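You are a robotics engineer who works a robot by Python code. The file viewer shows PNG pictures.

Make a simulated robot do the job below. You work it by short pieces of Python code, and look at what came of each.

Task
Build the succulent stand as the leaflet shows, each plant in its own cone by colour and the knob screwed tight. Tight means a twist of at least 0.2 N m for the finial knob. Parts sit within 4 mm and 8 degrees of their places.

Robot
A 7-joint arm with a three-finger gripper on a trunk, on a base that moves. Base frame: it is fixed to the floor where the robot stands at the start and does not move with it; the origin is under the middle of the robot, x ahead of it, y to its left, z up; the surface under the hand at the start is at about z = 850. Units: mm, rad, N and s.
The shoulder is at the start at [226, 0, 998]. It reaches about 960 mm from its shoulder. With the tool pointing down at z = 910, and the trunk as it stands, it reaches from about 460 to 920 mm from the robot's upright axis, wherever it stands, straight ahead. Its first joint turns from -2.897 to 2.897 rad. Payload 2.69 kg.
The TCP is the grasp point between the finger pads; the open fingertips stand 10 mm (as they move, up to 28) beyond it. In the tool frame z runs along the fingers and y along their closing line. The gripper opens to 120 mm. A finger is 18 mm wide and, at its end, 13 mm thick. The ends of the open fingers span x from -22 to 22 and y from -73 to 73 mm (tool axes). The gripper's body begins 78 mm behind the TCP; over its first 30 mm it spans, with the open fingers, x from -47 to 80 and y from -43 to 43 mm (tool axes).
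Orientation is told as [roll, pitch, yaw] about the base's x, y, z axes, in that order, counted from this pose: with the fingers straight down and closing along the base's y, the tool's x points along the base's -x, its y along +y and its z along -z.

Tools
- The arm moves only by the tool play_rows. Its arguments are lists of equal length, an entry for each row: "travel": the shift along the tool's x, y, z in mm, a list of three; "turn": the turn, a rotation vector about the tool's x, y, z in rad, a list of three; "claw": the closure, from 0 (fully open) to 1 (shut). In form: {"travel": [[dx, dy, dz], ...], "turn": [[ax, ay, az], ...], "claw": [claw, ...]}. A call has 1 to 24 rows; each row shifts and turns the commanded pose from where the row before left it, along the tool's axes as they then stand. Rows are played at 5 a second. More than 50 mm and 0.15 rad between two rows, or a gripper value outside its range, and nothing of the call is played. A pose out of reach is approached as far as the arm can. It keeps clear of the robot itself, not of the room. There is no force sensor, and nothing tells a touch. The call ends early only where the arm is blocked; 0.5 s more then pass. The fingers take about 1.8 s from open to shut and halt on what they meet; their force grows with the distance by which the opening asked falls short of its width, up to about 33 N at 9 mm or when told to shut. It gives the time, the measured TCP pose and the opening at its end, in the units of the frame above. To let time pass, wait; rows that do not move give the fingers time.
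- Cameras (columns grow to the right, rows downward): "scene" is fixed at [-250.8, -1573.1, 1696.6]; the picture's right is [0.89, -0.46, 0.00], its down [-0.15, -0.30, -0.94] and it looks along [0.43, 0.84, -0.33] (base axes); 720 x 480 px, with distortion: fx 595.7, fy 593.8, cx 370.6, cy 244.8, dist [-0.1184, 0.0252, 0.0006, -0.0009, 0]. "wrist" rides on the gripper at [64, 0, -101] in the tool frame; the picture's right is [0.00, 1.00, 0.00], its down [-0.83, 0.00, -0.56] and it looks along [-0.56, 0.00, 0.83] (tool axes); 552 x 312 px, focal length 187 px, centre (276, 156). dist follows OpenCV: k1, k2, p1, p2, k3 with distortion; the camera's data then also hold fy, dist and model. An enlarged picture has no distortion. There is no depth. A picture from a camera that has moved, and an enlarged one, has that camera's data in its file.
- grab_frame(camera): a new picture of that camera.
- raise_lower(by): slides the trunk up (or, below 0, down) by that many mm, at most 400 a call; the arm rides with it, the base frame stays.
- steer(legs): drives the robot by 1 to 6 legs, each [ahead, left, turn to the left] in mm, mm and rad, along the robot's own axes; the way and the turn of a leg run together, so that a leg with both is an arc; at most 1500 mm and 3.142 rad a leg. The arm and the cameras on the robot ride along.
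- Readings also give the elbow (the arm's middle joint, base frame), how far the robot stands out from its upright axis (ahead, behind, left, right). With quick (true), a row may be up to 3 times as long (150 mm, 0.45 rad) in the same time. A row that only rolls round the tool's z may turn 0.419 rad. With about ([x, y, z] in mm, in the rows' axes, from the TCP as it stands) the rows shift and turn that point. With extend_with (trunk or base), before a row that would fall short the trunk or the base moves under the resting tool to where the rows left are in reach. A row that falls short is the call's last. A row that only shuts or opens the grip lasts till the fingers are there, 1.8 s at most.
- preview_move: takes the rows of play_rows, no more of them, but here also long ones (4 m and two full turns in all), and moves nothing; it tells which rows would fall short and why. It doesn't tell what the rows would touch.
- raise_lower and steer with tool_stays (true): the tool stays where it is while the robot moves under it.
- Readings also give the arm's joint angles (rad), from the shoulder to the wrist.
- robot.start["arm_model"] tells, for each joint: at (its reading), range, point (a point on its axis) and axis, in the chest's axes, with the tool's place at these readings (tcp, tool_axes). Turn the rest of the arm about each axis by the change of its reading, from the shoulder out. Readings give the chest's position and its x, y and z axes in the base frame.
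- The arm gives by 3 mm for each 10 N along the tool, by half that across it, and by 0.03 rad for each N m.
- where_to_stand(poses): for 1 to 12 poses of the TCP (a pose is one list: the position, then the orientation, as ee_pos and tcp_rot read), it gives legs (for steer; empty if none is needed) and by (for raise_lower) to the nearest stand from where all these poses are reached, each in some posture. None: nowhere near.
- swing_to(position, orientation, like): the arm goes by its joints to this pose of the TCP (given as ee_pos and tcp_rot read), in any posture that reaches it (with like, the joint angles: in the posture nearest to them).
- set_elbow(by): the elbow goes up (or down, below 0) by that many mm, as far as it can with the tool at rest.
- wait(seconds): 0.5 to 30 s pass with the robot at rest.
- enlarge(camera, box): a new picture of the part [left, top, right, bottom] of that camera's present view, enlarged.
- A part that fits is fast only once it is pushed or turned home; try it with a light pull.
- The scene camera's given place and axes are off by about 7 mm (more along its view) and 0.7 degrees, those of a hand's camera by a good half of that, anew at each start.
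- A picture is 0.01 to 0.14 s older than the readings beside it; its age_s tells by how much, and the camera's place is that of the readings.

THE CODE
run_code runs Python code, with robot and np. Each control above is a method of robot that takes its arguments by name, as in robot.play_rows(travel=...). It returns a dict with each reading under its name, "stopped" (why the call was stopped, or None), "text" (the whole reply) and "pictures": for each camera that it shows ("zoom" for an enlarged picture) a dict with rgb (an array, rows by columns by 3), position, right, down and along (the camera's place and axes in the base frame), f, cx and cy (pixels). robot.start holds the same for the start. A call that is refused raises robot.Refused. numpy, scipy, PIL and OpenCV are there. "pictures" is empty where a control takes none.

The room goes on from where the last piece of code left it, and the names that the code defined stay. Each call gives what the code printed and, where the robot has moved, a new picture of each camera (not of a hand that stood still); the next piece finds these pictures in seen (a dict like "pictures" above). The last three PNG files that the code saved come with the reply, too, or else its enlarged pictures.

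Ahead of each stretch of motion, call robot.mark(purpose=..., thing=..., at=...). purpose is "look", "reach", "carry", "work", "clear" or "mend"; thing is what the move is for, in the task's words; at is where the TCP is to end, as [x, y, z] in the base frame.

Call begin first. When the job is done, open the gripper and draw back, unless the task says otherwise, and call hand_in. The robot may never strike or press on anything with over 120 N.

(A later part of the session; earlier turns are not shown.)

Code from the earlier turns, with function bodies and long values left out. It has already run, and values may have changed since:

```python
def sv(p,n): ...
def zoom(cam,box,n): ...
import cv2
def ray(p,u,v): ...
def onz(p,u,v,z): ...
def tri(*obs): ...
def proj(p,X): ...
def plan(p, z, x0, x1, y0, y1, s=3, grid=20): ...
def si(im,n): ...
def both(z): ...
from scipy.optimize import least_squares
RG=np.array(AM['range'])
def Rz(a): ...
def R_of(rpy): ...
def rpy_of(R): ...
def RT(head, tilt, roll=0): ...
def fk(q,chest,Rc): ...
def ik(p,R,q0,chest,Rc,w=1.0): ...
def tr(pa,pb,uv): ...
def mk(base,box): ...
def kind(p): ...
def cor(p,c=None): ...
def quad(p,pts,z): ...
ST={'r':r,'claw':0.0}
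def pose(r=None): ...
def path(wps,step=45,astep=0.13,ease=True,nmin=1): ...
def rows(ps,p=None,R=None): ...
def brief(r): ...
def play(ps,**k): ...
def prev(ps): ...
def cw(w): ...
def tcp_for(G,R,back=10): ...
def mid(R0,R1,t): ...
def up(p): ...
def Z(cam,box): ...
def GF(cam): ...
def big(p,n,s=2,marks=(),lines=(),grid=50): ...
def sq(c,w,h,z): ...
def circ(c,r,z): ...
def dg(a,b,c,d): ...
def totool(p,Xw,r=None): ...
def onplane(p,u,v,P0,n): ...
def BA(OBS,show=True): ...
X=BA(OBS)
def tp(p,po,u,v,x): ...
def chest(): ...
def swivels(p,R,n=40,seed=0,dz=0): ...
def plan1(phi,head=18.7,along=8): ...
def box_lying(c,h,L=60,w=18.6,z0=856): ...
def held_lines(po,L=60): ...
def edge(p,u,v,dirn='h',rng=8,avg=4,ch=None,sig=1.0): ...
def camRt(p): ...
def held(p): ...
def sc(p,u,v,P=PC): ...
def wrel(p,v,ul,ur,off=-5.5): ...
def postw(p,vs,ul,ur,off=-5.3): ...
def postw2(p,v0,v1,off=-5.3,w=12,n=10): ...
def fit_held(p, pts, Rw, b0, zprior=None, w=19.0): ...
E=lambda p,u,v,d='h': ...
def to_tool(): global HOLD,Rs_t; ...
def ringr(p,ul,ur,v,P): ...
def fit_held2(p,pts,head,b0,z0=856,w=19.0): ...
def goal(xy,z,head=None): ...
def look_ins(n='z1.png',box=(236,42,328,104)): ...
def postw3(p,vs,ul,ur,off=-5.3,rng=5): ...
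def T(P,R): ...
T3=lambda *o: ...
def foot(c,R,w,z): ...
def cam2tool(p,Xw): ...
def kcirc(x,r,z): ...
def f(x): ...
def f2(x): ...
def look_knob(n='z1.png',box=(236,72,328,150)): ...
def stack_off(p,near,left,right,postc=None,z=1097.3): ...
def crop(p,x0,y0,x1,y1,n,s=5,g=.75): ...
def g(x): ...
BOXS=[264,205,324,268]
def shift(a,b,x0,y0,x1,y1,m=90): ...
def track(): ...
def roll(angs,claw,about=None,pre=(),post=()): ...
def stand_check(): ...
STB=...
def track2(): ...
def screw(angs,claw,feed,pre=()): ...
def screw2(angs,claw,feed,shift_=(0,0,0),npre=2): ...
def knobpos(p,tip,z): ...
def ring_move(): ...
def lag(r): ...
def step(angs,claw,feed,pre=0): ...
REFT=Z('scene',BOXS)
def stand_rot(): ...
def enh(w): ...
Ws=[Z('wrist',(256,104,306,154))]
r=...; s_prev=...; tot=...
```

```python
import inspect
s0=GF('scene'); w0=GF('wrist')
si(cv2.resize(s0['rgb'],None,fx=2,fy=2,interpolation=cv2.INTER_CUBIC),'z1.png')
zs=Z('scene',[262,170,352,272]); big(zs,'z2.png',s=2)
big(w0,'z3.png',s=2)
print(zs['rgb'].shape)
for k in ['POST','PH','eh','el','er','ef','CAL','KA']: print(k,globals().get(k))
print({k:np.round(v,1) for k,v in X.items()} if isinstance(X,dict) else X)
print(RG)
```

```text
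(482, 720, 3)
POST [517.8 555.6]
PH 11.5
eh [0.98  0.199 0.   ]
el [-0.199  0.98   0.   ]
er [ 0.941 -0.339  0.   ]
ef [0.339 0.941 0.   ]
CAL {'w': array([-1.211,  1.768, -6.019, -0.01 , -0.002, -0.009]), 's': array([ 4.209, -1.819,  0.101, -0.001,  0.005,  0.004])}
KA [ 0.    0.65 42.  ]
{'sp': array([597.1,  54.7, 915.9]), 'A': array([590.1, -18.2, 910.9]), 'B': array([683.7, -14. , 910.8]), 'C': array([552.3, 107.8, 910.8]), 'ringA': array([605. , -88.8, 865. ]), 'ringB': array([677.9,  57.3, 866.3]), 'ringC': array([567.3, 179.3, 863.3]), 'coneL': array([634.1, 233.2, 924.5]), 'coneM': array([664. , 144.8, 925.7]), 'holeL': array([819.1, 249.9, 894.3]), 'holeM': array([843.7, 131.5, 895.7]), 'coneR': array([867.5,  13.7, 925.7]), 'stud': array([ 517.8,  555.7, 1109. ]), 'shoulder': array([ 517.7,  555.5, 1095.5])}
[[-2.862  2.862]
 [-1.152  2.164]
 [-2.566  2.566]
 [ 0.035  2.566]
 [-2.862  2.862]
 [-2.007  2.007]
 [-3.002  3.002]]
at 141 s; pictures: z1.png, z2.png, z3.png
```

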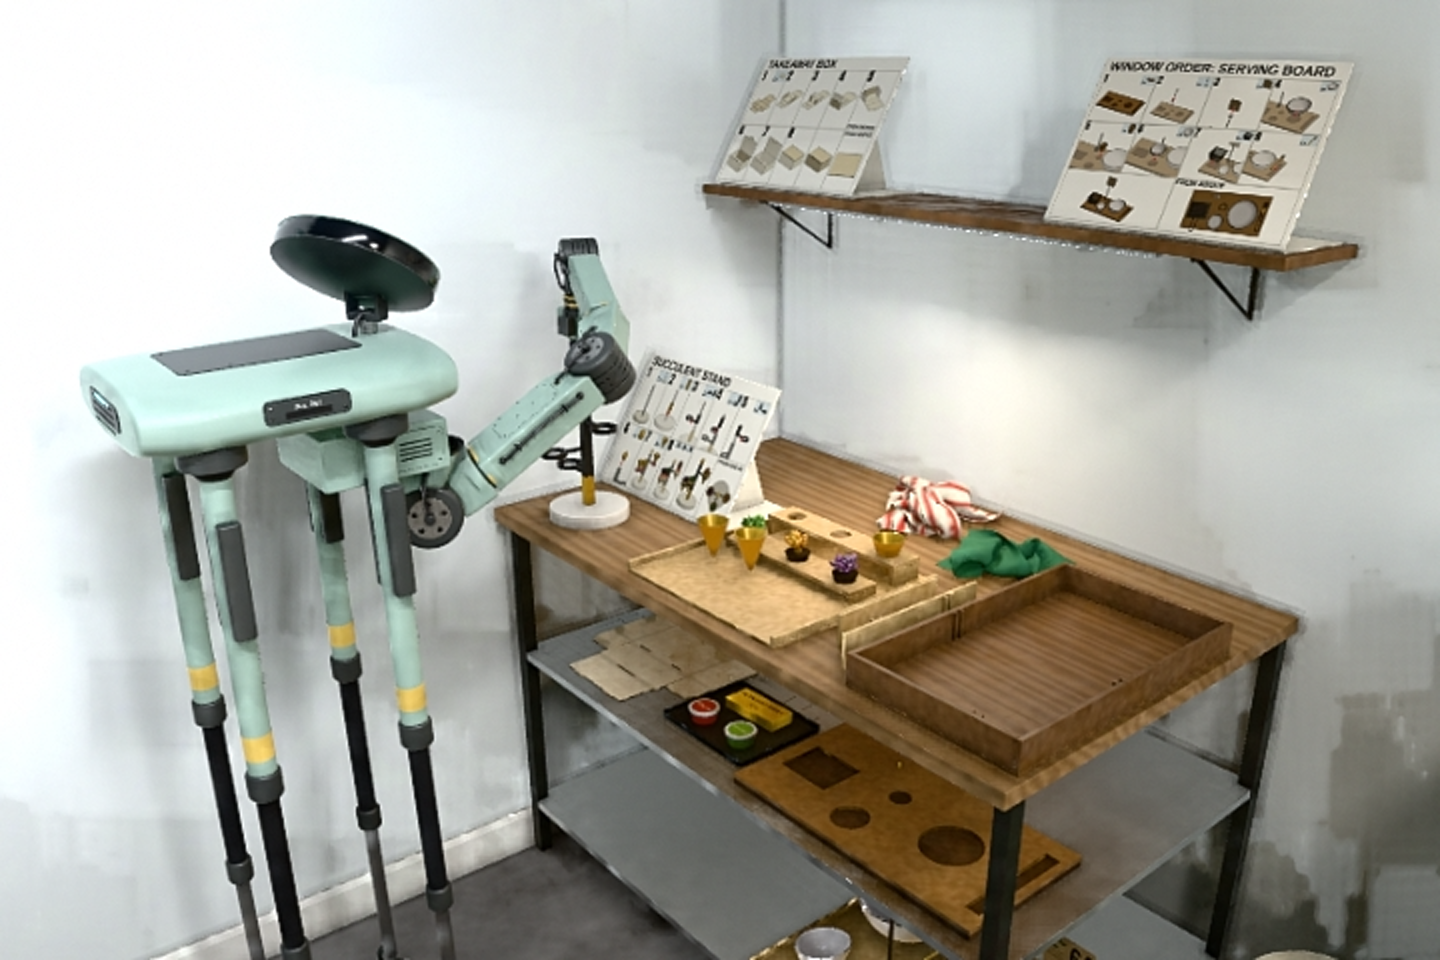

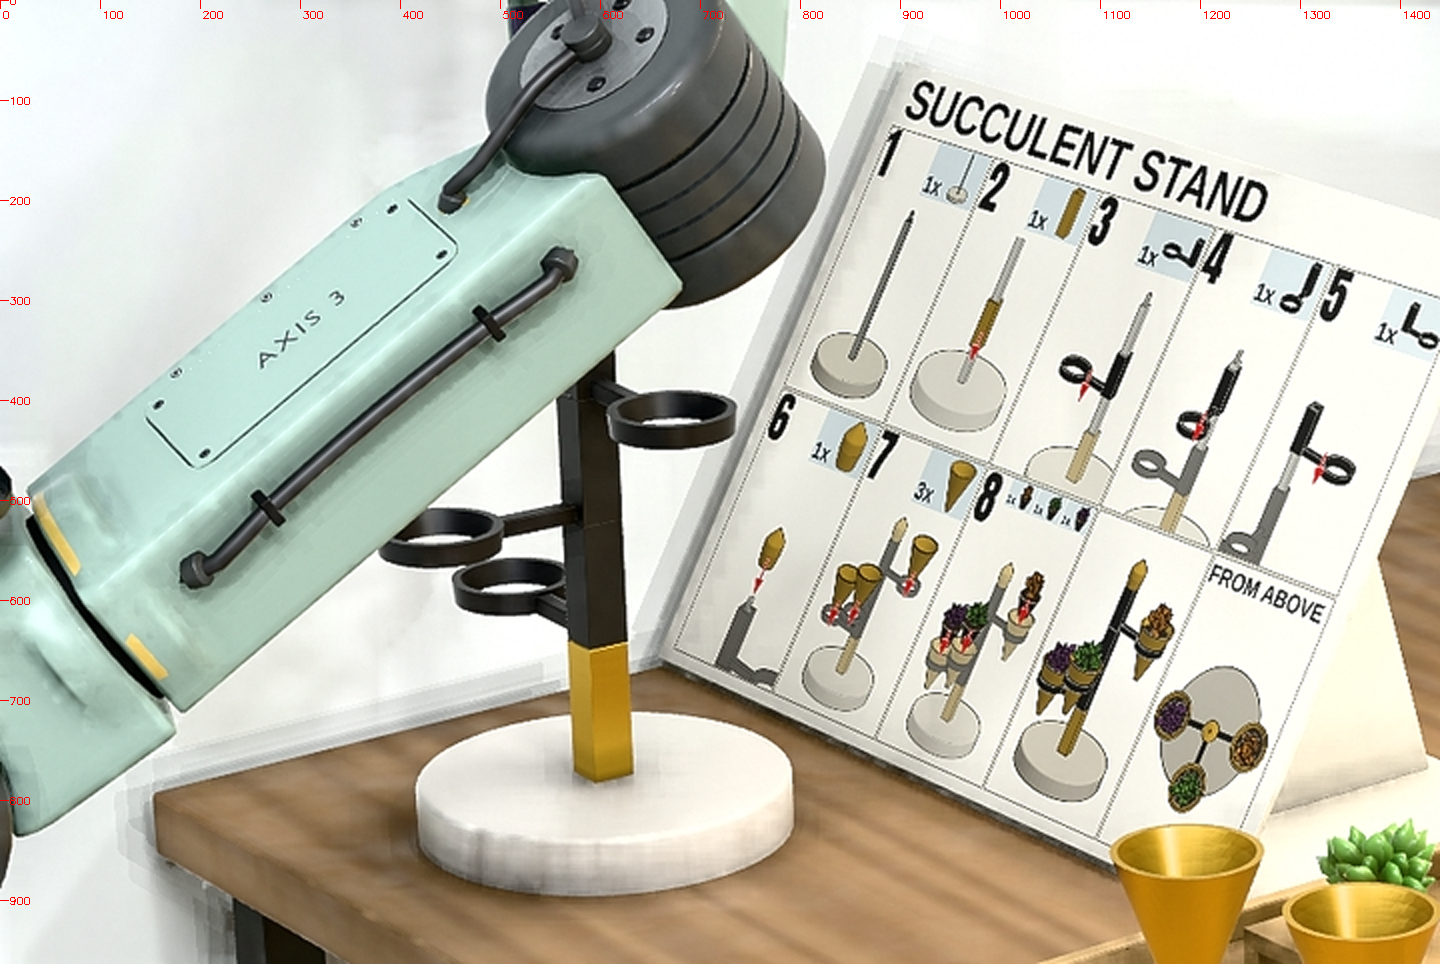

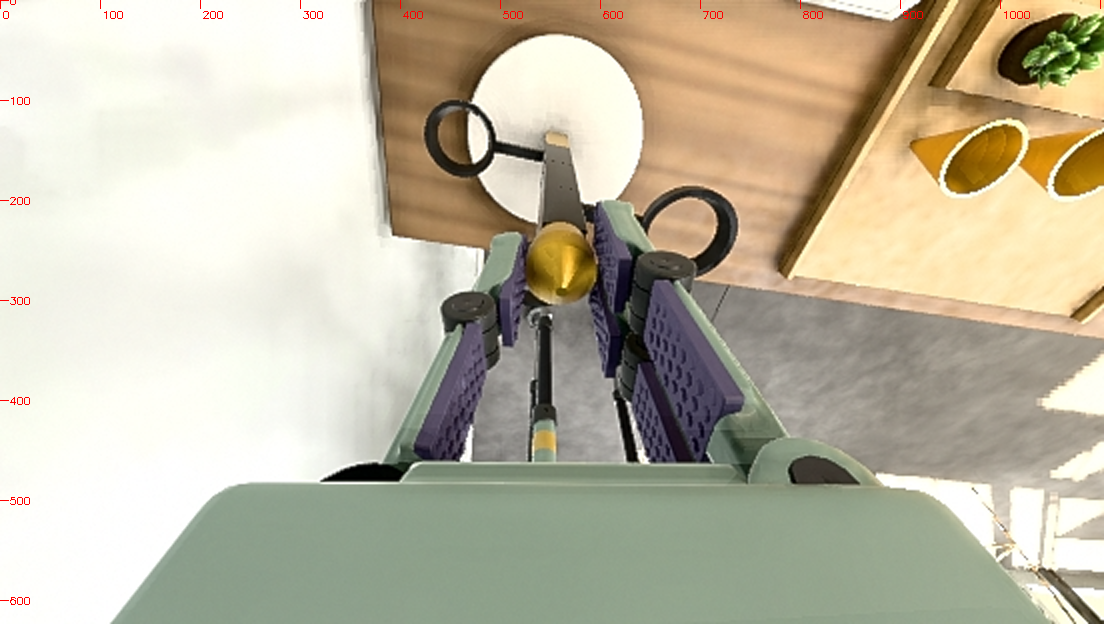

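```python
za=Z('scene',[312,222,376,262]); big(za,'z1.png',s=2)
zb=Z('scene',[340,248,410,295]); big(zb,'z2.png',s=2)
zc=Z('scene',[385,255,460,305]); big(zc,'z3.png',s=2)
```

```text
at 141 s; pictures: z1.png, z2.png, z3.png
```

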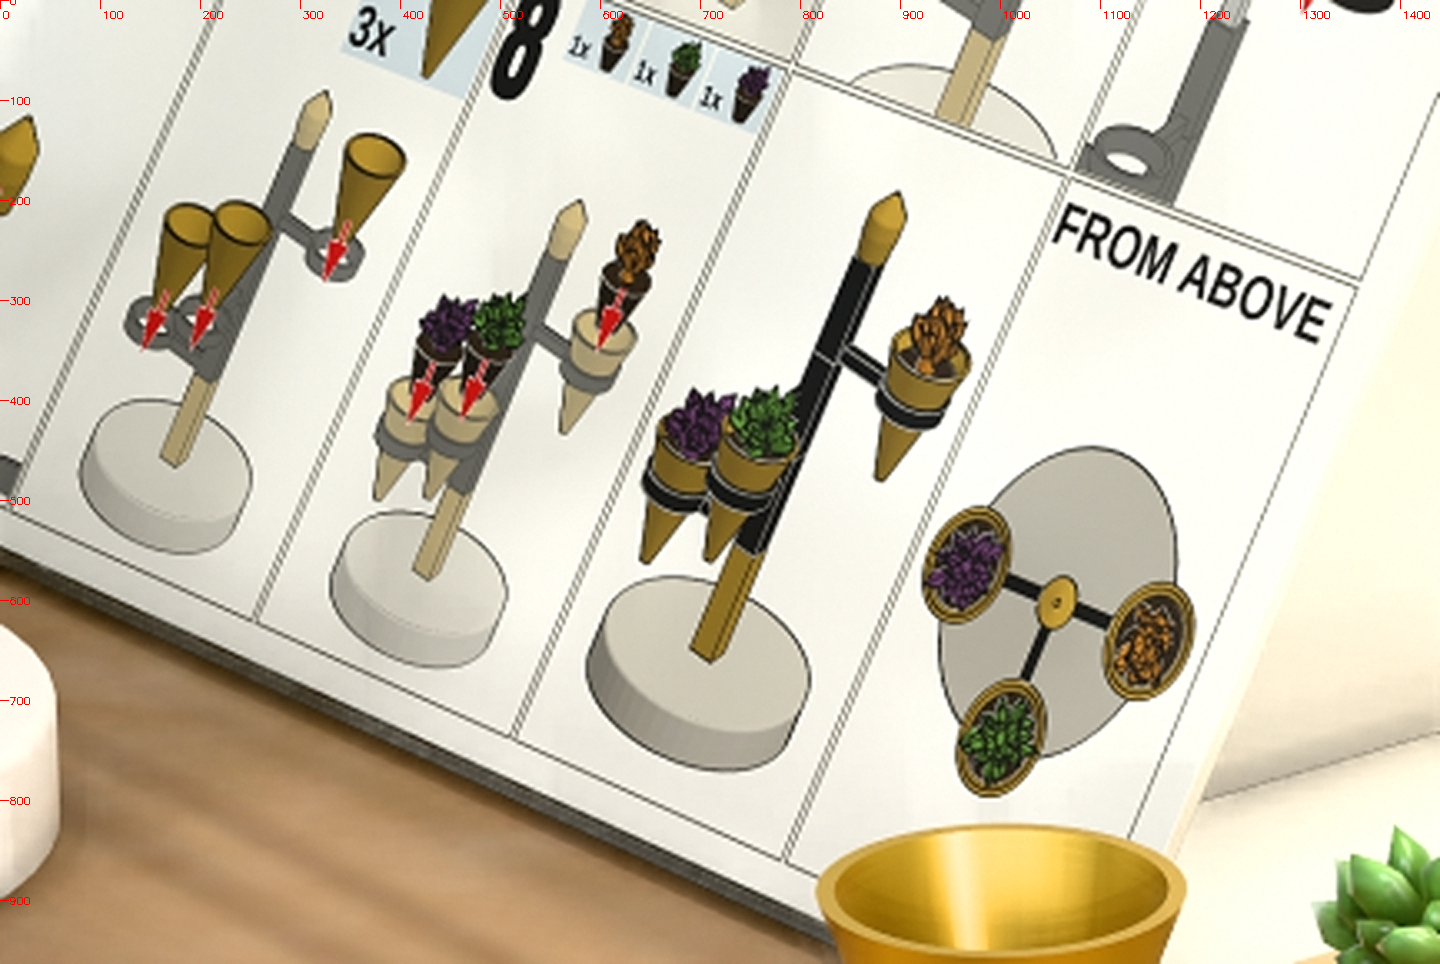

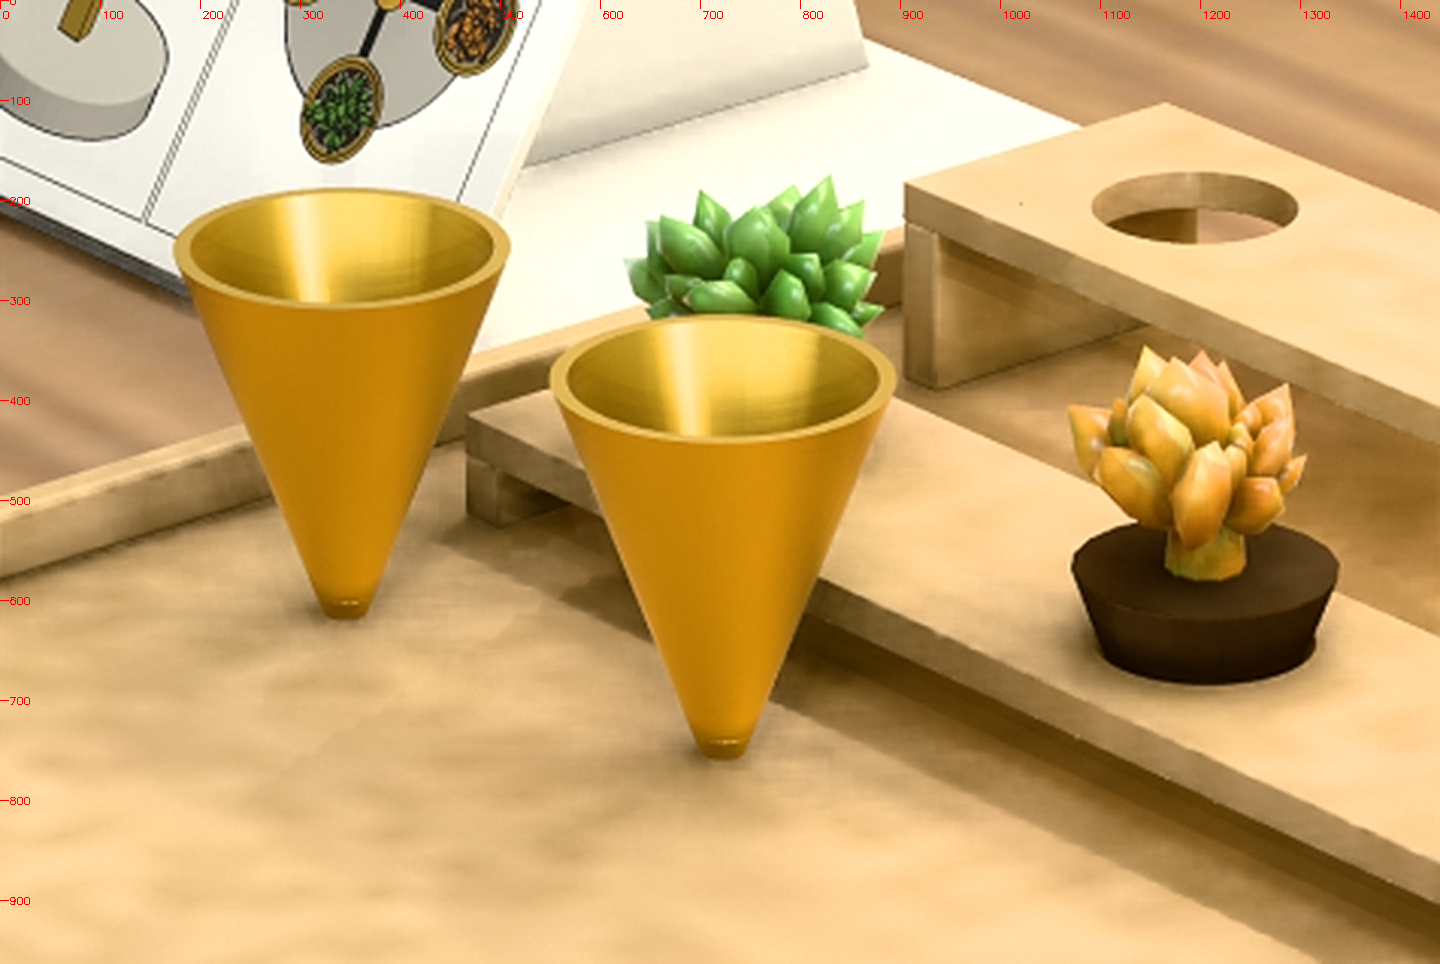

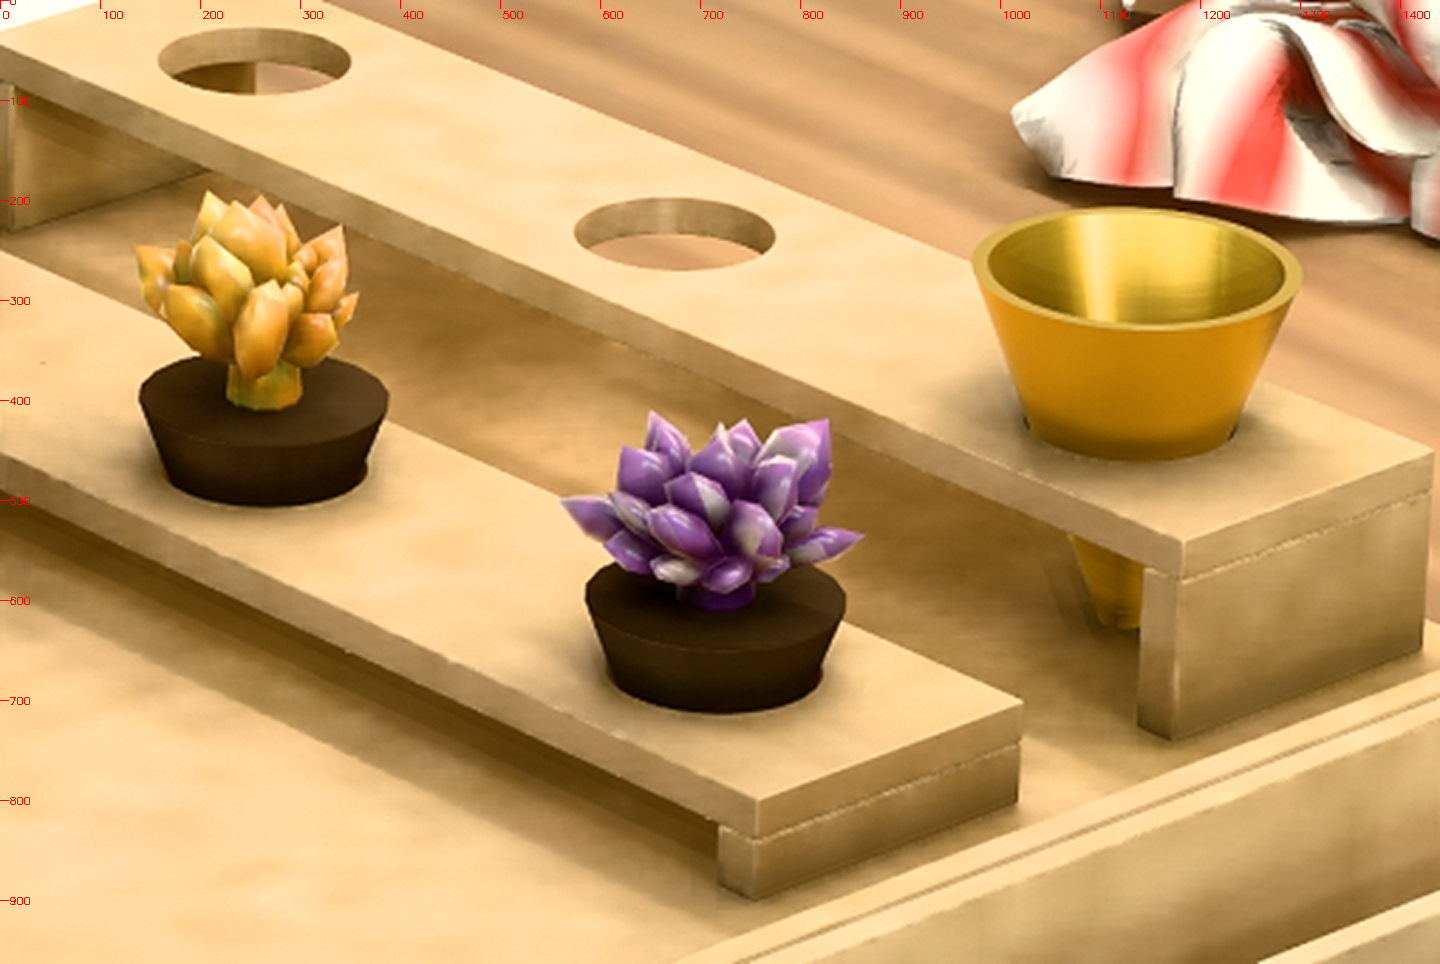

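```python
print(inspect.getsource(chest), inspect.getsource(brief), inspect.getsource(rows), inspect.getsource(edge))
R0=ST['R']; p0=ST['p']
RC1=RT(-45,20); GL=np.array([634.1,233.2,925.0])
pre=tcp_for(GL,RC1,17+48)
wps=[((513,556,1146),R0,cw(52)),((503,551,1161),R0,cw(64)),((492,515,1163),RT(-146,2),cw(72)),((530,410,1125),RT(-105,10),cw(72)),((600,280,1030),RT(-55,19),cw(72)),(pre,RC1,cw(72))]
ps=[(p0+[0,0,1.5],R0,cw(42))]
sv_=dict(ST); ST['p'],ST['R'],ST['claw']=ps[0]; ps+=path(wps,step=42,astep=0.13); ST.update(sv_)
print(len(ps)); 
for p,R,c in ps: print(p.round(),np.degrees(rpy_of(R)).round(),round(120*(1-c)))
prev(ps)
for nm,G,R in [('r1',(503,626,964),RC1),('r1hi',(503,626,1050),RC1),('r3',(530,485,1074),RT(50,20)),('r3hi',(530,485,1150),RT(50,20)),('r2',(447,541,1019),RT(10,38)),('r2hi',(447,541,1100),RT(10,38)),('cM',(664,145,925),RT(10,20)),('cR',(867.5,13.7,925),RT(-10,38))]:
    print(nm); swivels(tcp_for(G,R,17),R,n=14)
```

```text
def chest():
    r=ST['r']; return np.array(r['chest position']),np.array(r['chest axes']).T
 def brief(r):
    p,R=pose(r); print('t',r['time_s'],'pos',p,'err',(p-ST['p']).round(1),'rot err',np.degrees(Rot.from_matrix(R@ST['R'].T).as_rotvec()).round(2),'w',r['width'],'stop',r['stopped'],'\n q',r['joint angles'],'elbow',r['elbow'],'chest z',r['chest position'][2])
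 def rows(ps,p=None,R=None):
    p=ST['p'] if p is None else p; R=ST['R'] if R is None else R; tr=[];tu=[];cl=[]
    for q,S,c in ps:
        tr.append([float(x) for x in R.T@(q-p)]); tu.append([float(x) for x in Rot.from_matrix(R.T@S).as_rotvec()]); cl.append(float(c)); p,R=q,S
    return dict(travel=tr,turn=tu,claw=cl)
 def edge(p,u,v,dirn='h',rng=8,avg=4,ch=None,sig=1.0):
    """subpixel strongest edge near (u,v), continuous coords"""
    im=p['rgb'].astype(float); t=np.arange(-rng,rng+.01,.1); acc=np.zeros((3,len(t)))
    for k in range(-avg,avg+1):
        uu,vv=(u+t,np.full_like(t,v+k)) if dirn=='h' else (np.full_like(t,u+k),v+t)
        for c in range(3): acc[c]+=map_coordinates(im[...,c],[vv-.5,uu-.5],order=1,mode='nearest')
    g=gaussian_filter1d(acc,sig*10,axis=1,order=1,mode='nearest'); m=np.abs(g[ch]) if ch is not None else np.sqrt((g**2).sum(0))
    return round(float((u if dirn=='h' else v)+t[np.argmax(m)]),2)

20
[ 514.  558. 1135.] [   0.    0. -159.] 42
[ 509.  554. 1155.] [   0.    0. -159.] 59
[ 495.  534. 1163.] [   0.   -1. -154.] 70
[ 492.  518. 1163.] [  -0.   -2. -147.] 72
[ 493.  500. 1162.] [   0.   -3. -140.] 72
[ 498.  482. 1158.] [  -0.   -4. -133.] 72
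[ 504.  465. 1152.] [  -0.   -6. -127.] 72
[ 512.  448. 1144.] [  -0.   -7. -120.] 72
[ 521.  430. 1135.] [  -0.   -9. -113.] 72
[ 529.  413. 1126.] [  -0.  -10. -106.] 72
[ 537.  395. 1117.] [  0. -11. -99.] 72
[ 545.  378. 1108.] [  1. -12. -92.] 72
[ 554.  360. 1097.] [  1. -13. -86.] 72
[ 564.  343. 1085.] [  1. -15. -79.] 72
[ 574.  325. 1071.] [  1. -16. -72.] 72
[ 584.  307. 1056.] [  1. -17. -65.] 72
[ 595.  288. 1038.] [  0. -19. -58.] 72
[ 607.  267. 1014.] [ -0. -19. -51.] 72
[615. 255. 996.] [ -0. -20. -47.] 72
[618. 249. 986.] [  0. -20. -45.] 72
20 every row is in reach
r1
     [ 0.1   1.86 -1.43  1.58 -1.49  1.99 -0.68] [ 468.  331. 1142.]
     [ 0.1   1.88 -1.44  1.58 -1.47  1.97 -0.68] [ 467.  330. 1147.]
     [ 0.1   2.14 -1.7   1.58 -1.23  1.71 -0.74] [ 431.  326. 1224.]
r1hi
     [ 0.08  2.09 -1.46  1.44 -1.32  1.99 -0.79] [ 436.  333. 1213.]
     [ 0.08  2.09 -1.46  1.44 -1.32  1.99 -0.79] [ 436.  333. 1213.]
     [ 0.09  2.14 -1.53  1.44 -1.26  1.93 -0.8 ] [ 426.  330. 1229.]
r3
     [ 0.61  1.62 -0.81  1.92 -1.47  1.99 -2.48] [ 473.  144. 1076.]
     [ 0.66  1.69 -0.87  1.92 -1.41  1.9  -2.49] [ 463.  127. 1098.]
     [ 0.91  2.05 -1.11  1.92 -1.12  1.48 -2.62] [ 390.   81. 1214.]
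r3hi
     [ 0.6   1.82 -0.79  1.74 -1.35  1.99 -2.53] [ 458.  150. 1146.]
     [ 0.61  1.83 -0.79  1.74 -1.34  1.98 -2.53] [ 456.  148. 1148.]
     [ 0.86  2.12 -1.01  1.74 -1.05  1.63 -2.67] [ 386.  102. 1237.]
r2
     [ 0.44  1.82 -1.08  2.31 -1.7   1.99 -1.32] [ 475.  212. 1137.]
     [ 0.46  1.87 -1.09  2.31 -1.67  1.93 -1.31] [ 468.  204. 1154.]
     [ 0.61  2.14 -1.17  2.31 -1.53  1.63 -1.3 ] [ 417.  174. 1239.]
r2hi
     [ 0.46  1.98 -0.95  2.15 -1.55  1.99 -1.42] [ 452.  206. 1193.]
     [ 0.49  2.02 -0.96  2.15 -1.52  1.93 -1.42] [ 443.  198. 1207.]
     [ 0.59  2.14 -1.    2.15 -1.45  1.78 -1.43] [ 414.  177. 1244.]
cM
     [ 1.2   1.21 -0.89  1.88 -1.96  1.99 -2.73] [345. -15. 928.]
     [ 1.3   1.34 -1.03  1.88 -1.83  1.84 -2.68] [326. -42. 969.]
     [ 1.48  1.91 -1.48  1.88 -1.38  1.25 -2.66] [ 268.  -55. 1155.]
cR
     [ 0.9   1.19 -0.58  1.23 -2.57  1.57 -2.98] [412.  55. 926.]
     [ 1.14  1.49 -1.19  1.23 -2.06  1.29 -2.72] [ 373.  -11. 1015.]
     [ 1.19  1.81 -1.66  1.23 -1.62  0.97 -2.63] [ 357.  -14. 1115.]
at 141 s; pictures: scene, wrist
```

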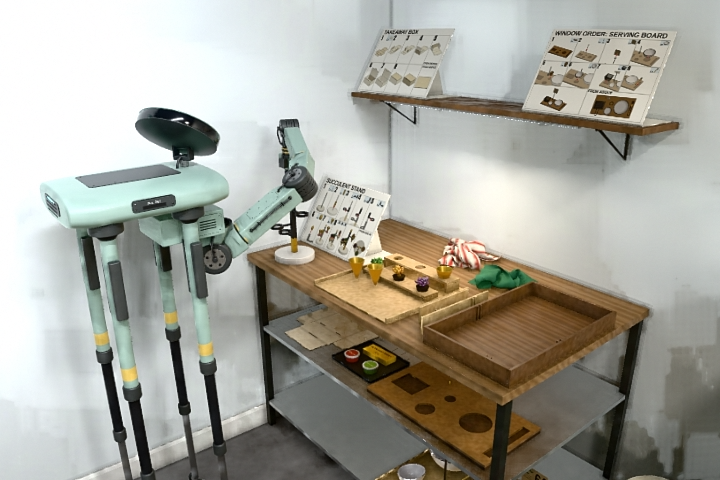

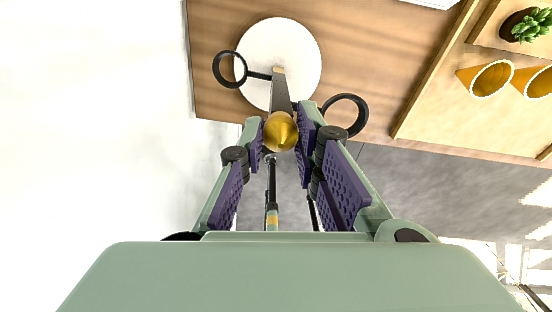

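```python
robot.mark(purpose='clear',thing='finial knob',at=[492,518,1163])
ps=[(ST['p'].copy(),R0,cw(44))]
sv_=dict(ST); ST['p'],ST['R'],ST['claw']=ps[0]; ps+=path(wps,step=42,astep=0.13); ST.update(sv_)
r=play(ps[:1])
robot.mark(purpose='reach',thing='cone',at=[float(x) for x in tcp_for(GL,RC1,17)])
r=play(ps[1:])
w1=GF('wrist'); big(w1,'z1.png',s=2,lines=[circ(GL,28,925)])
uv=proj(cor(w1),GL)[0]; print(uv)
wz=Z('wrist',[uv[0]-70,uv[1]-45,uv[0]+70,uv[1]+35]); wzb=big(wz,'z2.png',s=2,lines=[circ(GL,28,925),circ(GL,4,856)])
zs1=Z('scene',[262,180,352,272]); zs1b=big(zs1,'z3.png',s=2)
```

```text
t 141.8 pos [ 513.6  556.5 1135.6] err [-0.8 -1.2  2.4] rot err [ 0.05  0.02 -0.11] w 44.4 stop None 
 q [0.412, 2.135, -1.264, 1.419, -1.025, 1.909, 1.047] elbow [429.4, 231.9, 1236.5] chest z 1032.6
t 146.0 pos [618.3 246.2 986.7] err [-0.1 -2.7  0.6] rot err [-0.08 -0.16  0.04] w 72.4 stop None 
 q [1.141, 1.887, -1.314, 1.936, -1.527, 1.777, -1.339] elbow [360.5, 5.9, 1155.9] chest z 1032.5
[280.335 109.467]
at 146 s; pictures: scene, wrist, z1.png, z2.png, z3.png
```

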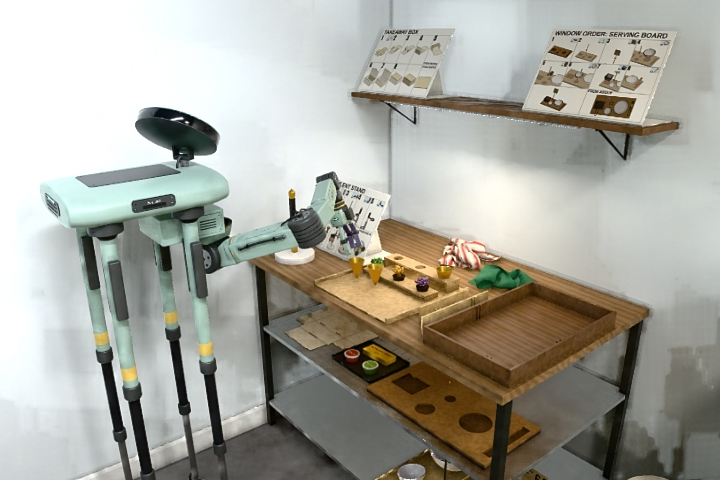

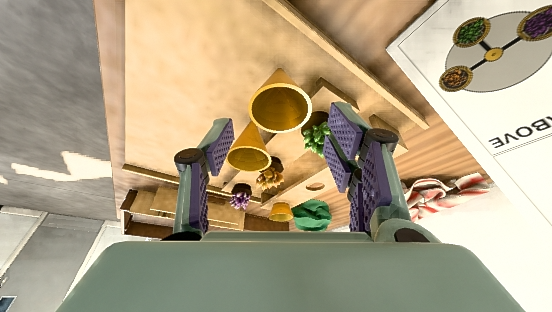

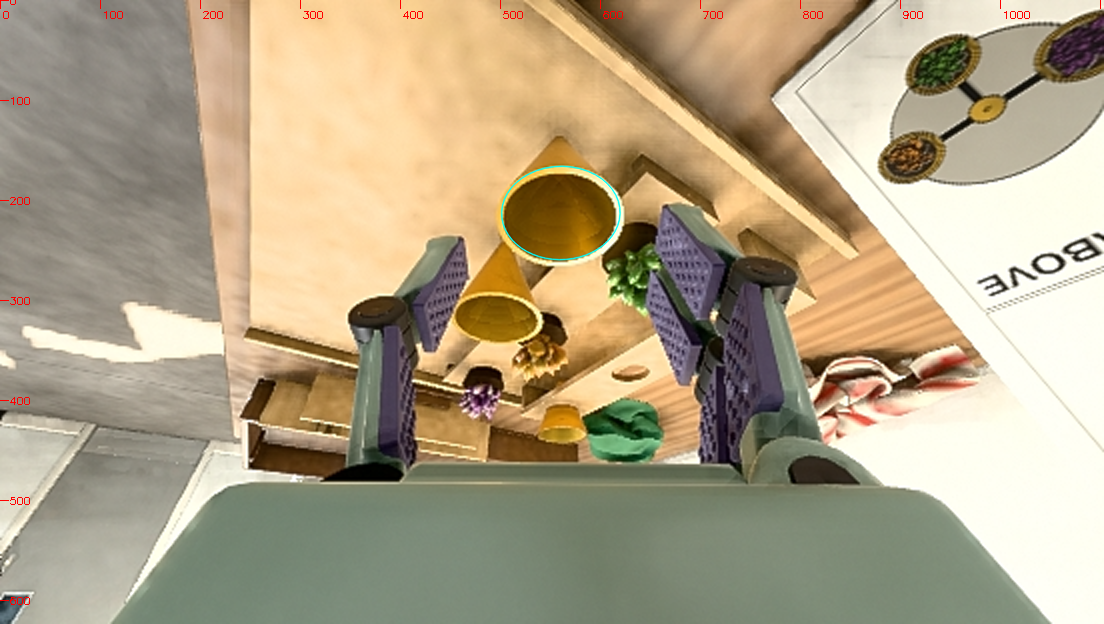

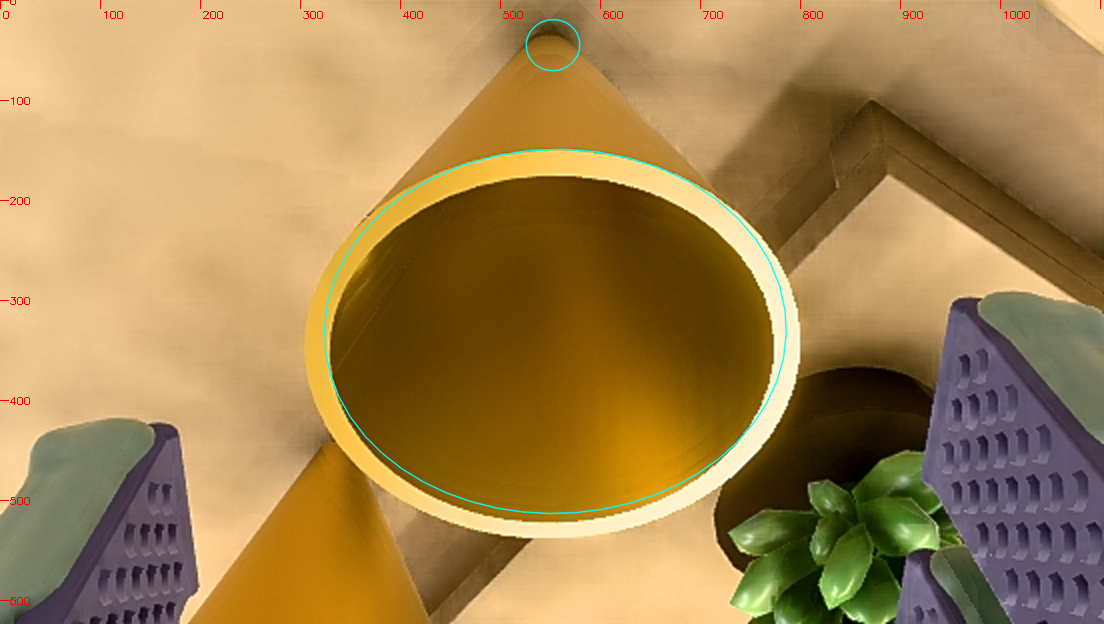

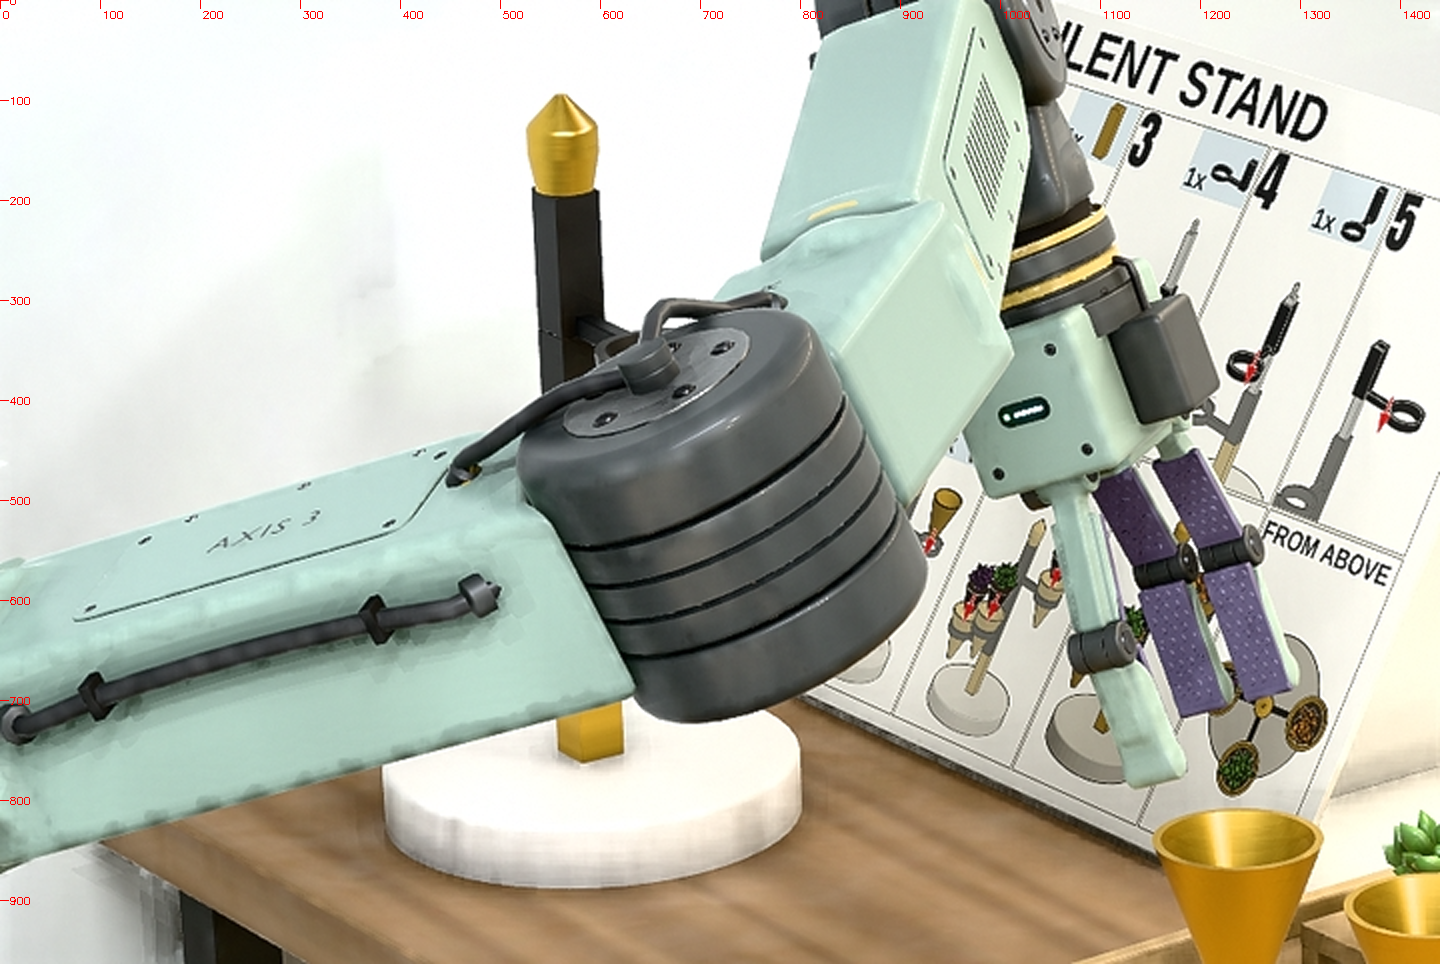

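```python
def two(p,s=2):
    q=dict(p); q['f']=p['f']*s;q['cx']=p['cx']*s;q['cy']=p['cy']*s; q['rgb']=cv2.resize(p['rgb'],None,fx=s,fy=s,interpolation=cv2.INTER_CUBIC); return q
def ext(p,c,r,z):
    t=np.linspace(0,2*np.pi,721); uv=proj(cor(p),np.stack([c[0]+r*np.cos(t),c[1]+r*np.sin(t),np.full(len(t),z)],1))
    return np.array([uv[:,0].min(),uv[:,0].max(),uv[:,1].min(),uv[:,1].max()])
def fitc(obs,x0,fix={}):
    """obs: [(pic,[l,r,t,b])]; x=(cx,cy,z,r)"""
    free=[i for i in range(4) if i not in fix]
    def full(v):
        x=np.array(x0,float); x[free]=v
        for i in fix: x[i]=fix[i]
        return x
    def f(v):
        x=full(v); out=[]
        for p,e in obs:
            d=np.linalg.norm(x[:3]-p['position'])/p['f']
            out+=list(np.nan_to_num((ext(p,x[:2],x[3],x[2])-np.array(e,float))*d))
        return out
    s=least_squares(f,np.array(x0,float)[free]); return full(s.x).round(2),np.round(s.fun,2)
zbb=two(zb); wzb=two(wz)
ew=[edge(wzb,305,345),edge(wzb,799,345),edge(wzb,552,149,'v'),edge(wzb,552,539,'v')]
es=[edge(zbb,173,248),edge(zbb,511,248),edge(zbb,342,187,'v'),edge(zbb,342,310,'v')]
print(ew,es)
print('both',fitc([(wzb,ew),(zbb,es)],[634,233,925,28]))
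print('scene z925',fitc([(zbb,es)],[634,233,925,28],{2:925}))
for z in (923,925,927,929): 
    x,e=fitc([(wzb,ew)],[634,233,925,28],{2:z}); print('wrist',x,e,cam2tool(wzb,x[:3]).round(1),totool(wzb,x[:3]).round(1))
print('tip',onz(cor(wzb),552,34,856))
```

```text
[304.7, 800.1, 150.0, 538.0] [172.8, 510.8, 187.5, 309.0]
both (array([634.63, 231.98, 925.99,  29.98]), array([-0.06, -0.24, -0.2 , -0.4 ,  0.14,  0.34, -0.24, -0.2 ]))
scene z925 (array([635.27, 233.84, 925.  ,  29.91]), array([-0.  ,  0.  ,  0.01, -0.01]))
wrist [636.93 230.01 923.    30.8 ] [-0.04  0.04  0.04 -0.05] [-2.   0.9 69. ] [-1.2  1.6 68.3]
wrist [635.66 231.21 925.    30.37] [-0.04  0.03  0.04 -0.05] [-1.   0.9 66.5] [-0.2  1.6 65.8]
wrist [634.38 232.41 927.    29.94] [-0.03  0.03  0.04 -0.05] [-0.1  0.8 64. ] [ 0.8  1.5 63.3]
wrist [633.11 233.61 929.    29.5 ] [-0.03  0.03  0.04 -0.05] [ 0.9  0.8 61.6] [ 1.7  1.5 60.8]
tip [632.691 234.322 856.   ]
at 146 s; pictures: none, as the robot has not moved
```

```python
tgt=ST['p']+RC1@np.array([-0.3,0.2,48.0])
r=play(path([(tgt,RC1,cw(72))],step=22))
w2=GF('wrist'); uv=proj(cor(w2),[634.6,232.3,926])[0]
wz=Z('wrist',[uv[0]-90,uv[1]-55,uv[0]+90,uv[1]+47]); wzb=big(wz,'z1.png',s=2,lines=[circ([634.6,232.3],30,926)])
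zb2=Z('scene',[330,236,394,284]); big(zb2,'z2.png',s=2)
```

```text
t 147.1 pos [630.4 235.5 943.9] err [ 0.1 -1.8  2.8] rot err [-0.08 -0.24 -0.11] w 72.4 stop None 
 q [1.152, 1.834, -1.396, 1.948, -1.606, 1.716, -1.346] elbow [364.2, -0.5, 1131.2] chest z 1032.4
at 147 s; pictures: scene, wrist, z1.png, z2.png
```

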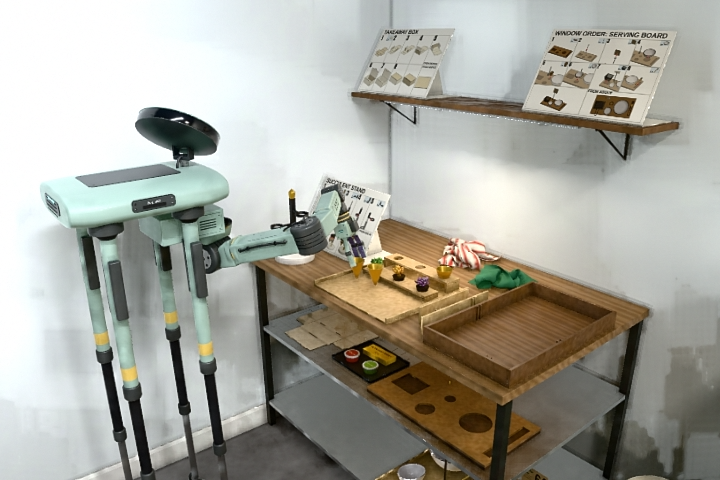

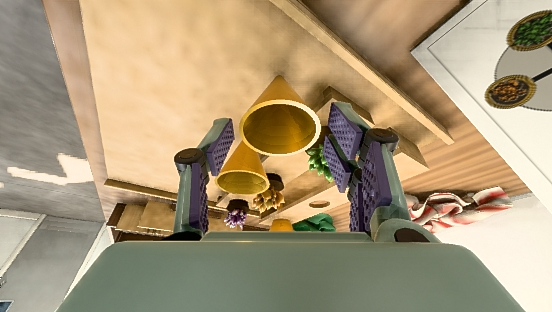

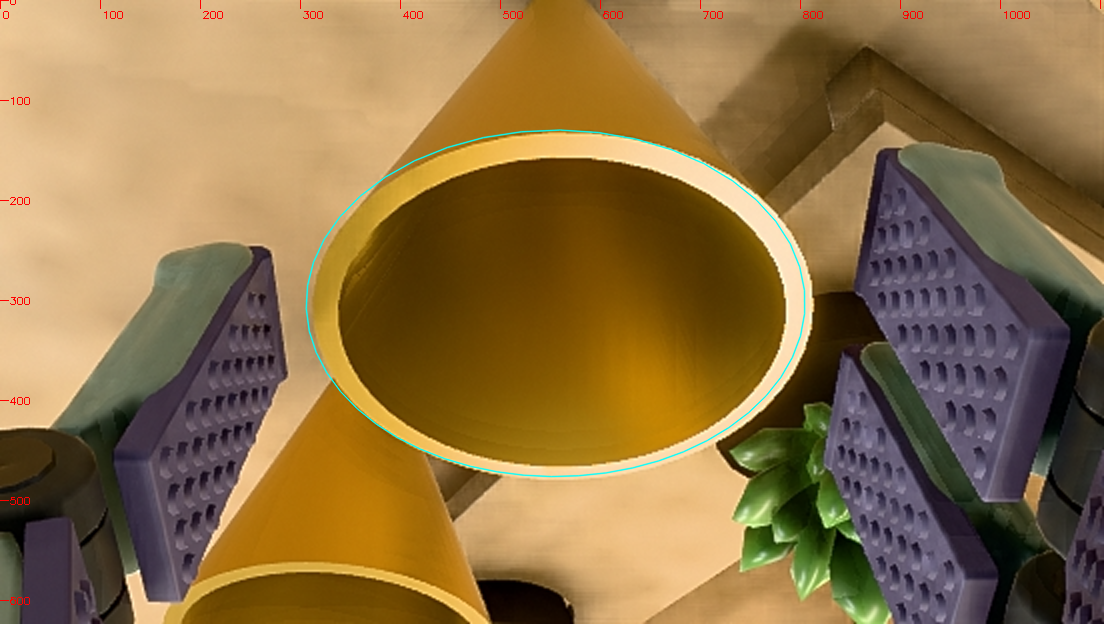

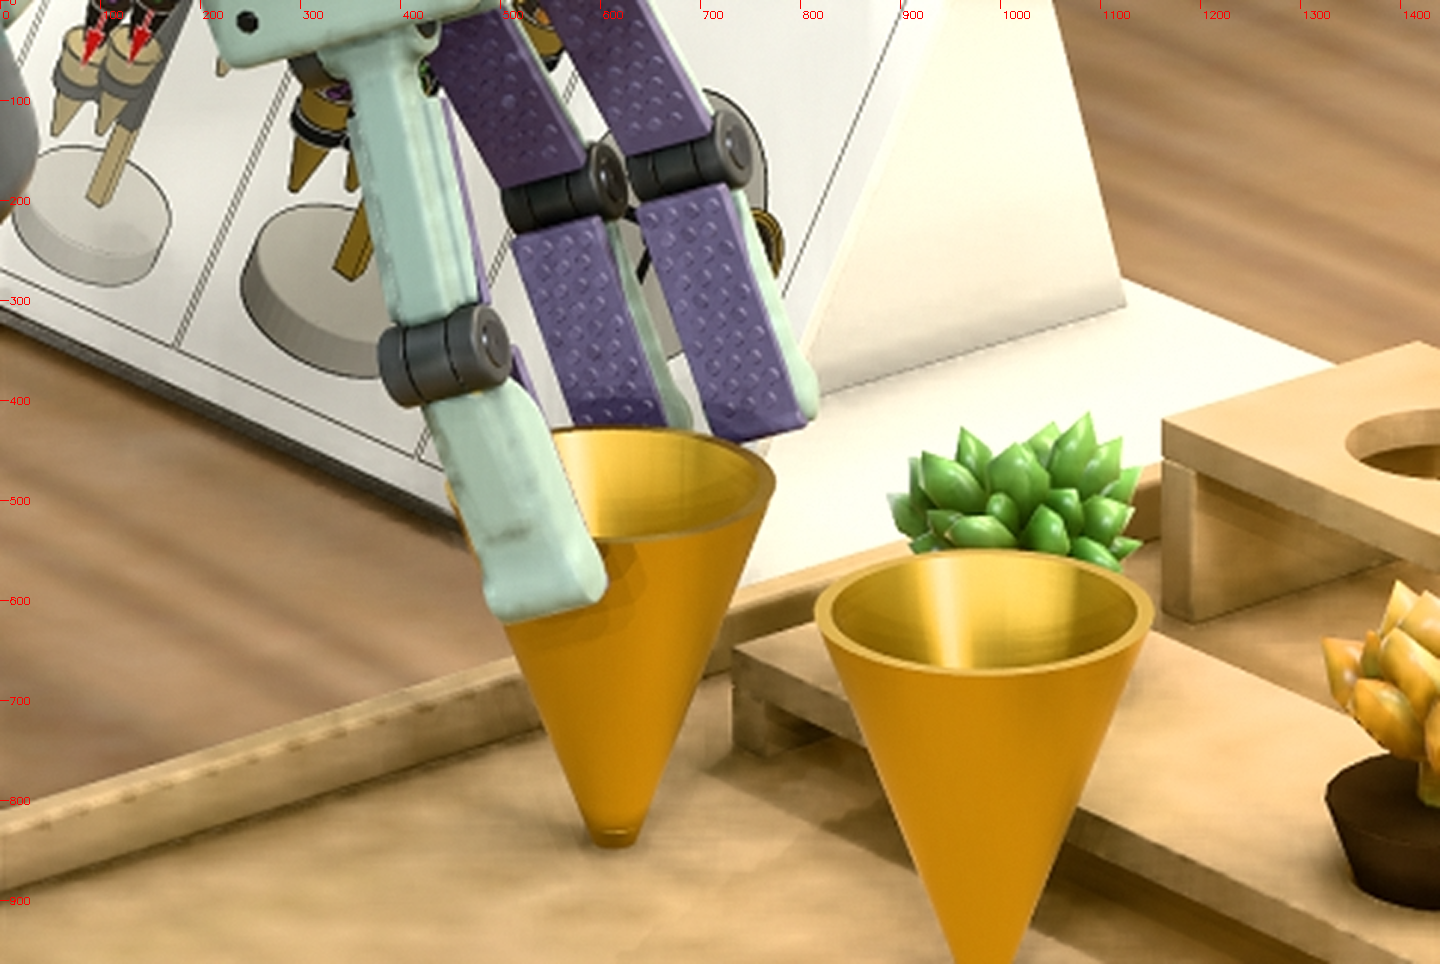

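```python
g=ST['p']+RC1@np.array([-0.3,0.6,4.0])
r=play([(g,RC1,cw(68)),(g,RC1,1.0),(g,RC1,1.0)])
robot.mark(purpose='carry',thing='cone',at=[498,630,979])
r=play([(g+[0,0,d],RC1,1.0) for d in (3,11,26,45)])
wz=Z('wrist',[uv[0]-90,uv[1]-62,uv[0]+90,uv[1]+40]); wzb=big(wz,'z1.png',s=2)
zb3=Z('scene',[330,226,394,284]); zb3b=big(zb3,'z2.png',s=2)
```

```text
t 148.2 pos [632.  235.8 938.7] err [ 0.1 -0.7  1.3] rot err [-0.16 -0.16 -0.15] w 58.5 stop None 
 q [1.148, 1.829, -1.405, 1.946, -1.613, 1.71, -1.344] elbow [366.8, -2.0, 1129.1] chest z 1032.4
t 149.5 pos [630.8 235.6 985.2] err [-1.1 -0.9  2.8] rot err [-0.16 -0.16 -0.15] w 58.5 stop None 
 q [1.145, 1.887, -1.332, 1.895, -1.541, 1.759, -1.382] elbow [363.0, 7.0, 1151.3] chest z 1032.4
at 149 s; pictures: scene, wrist, z1.png, z2.png
```

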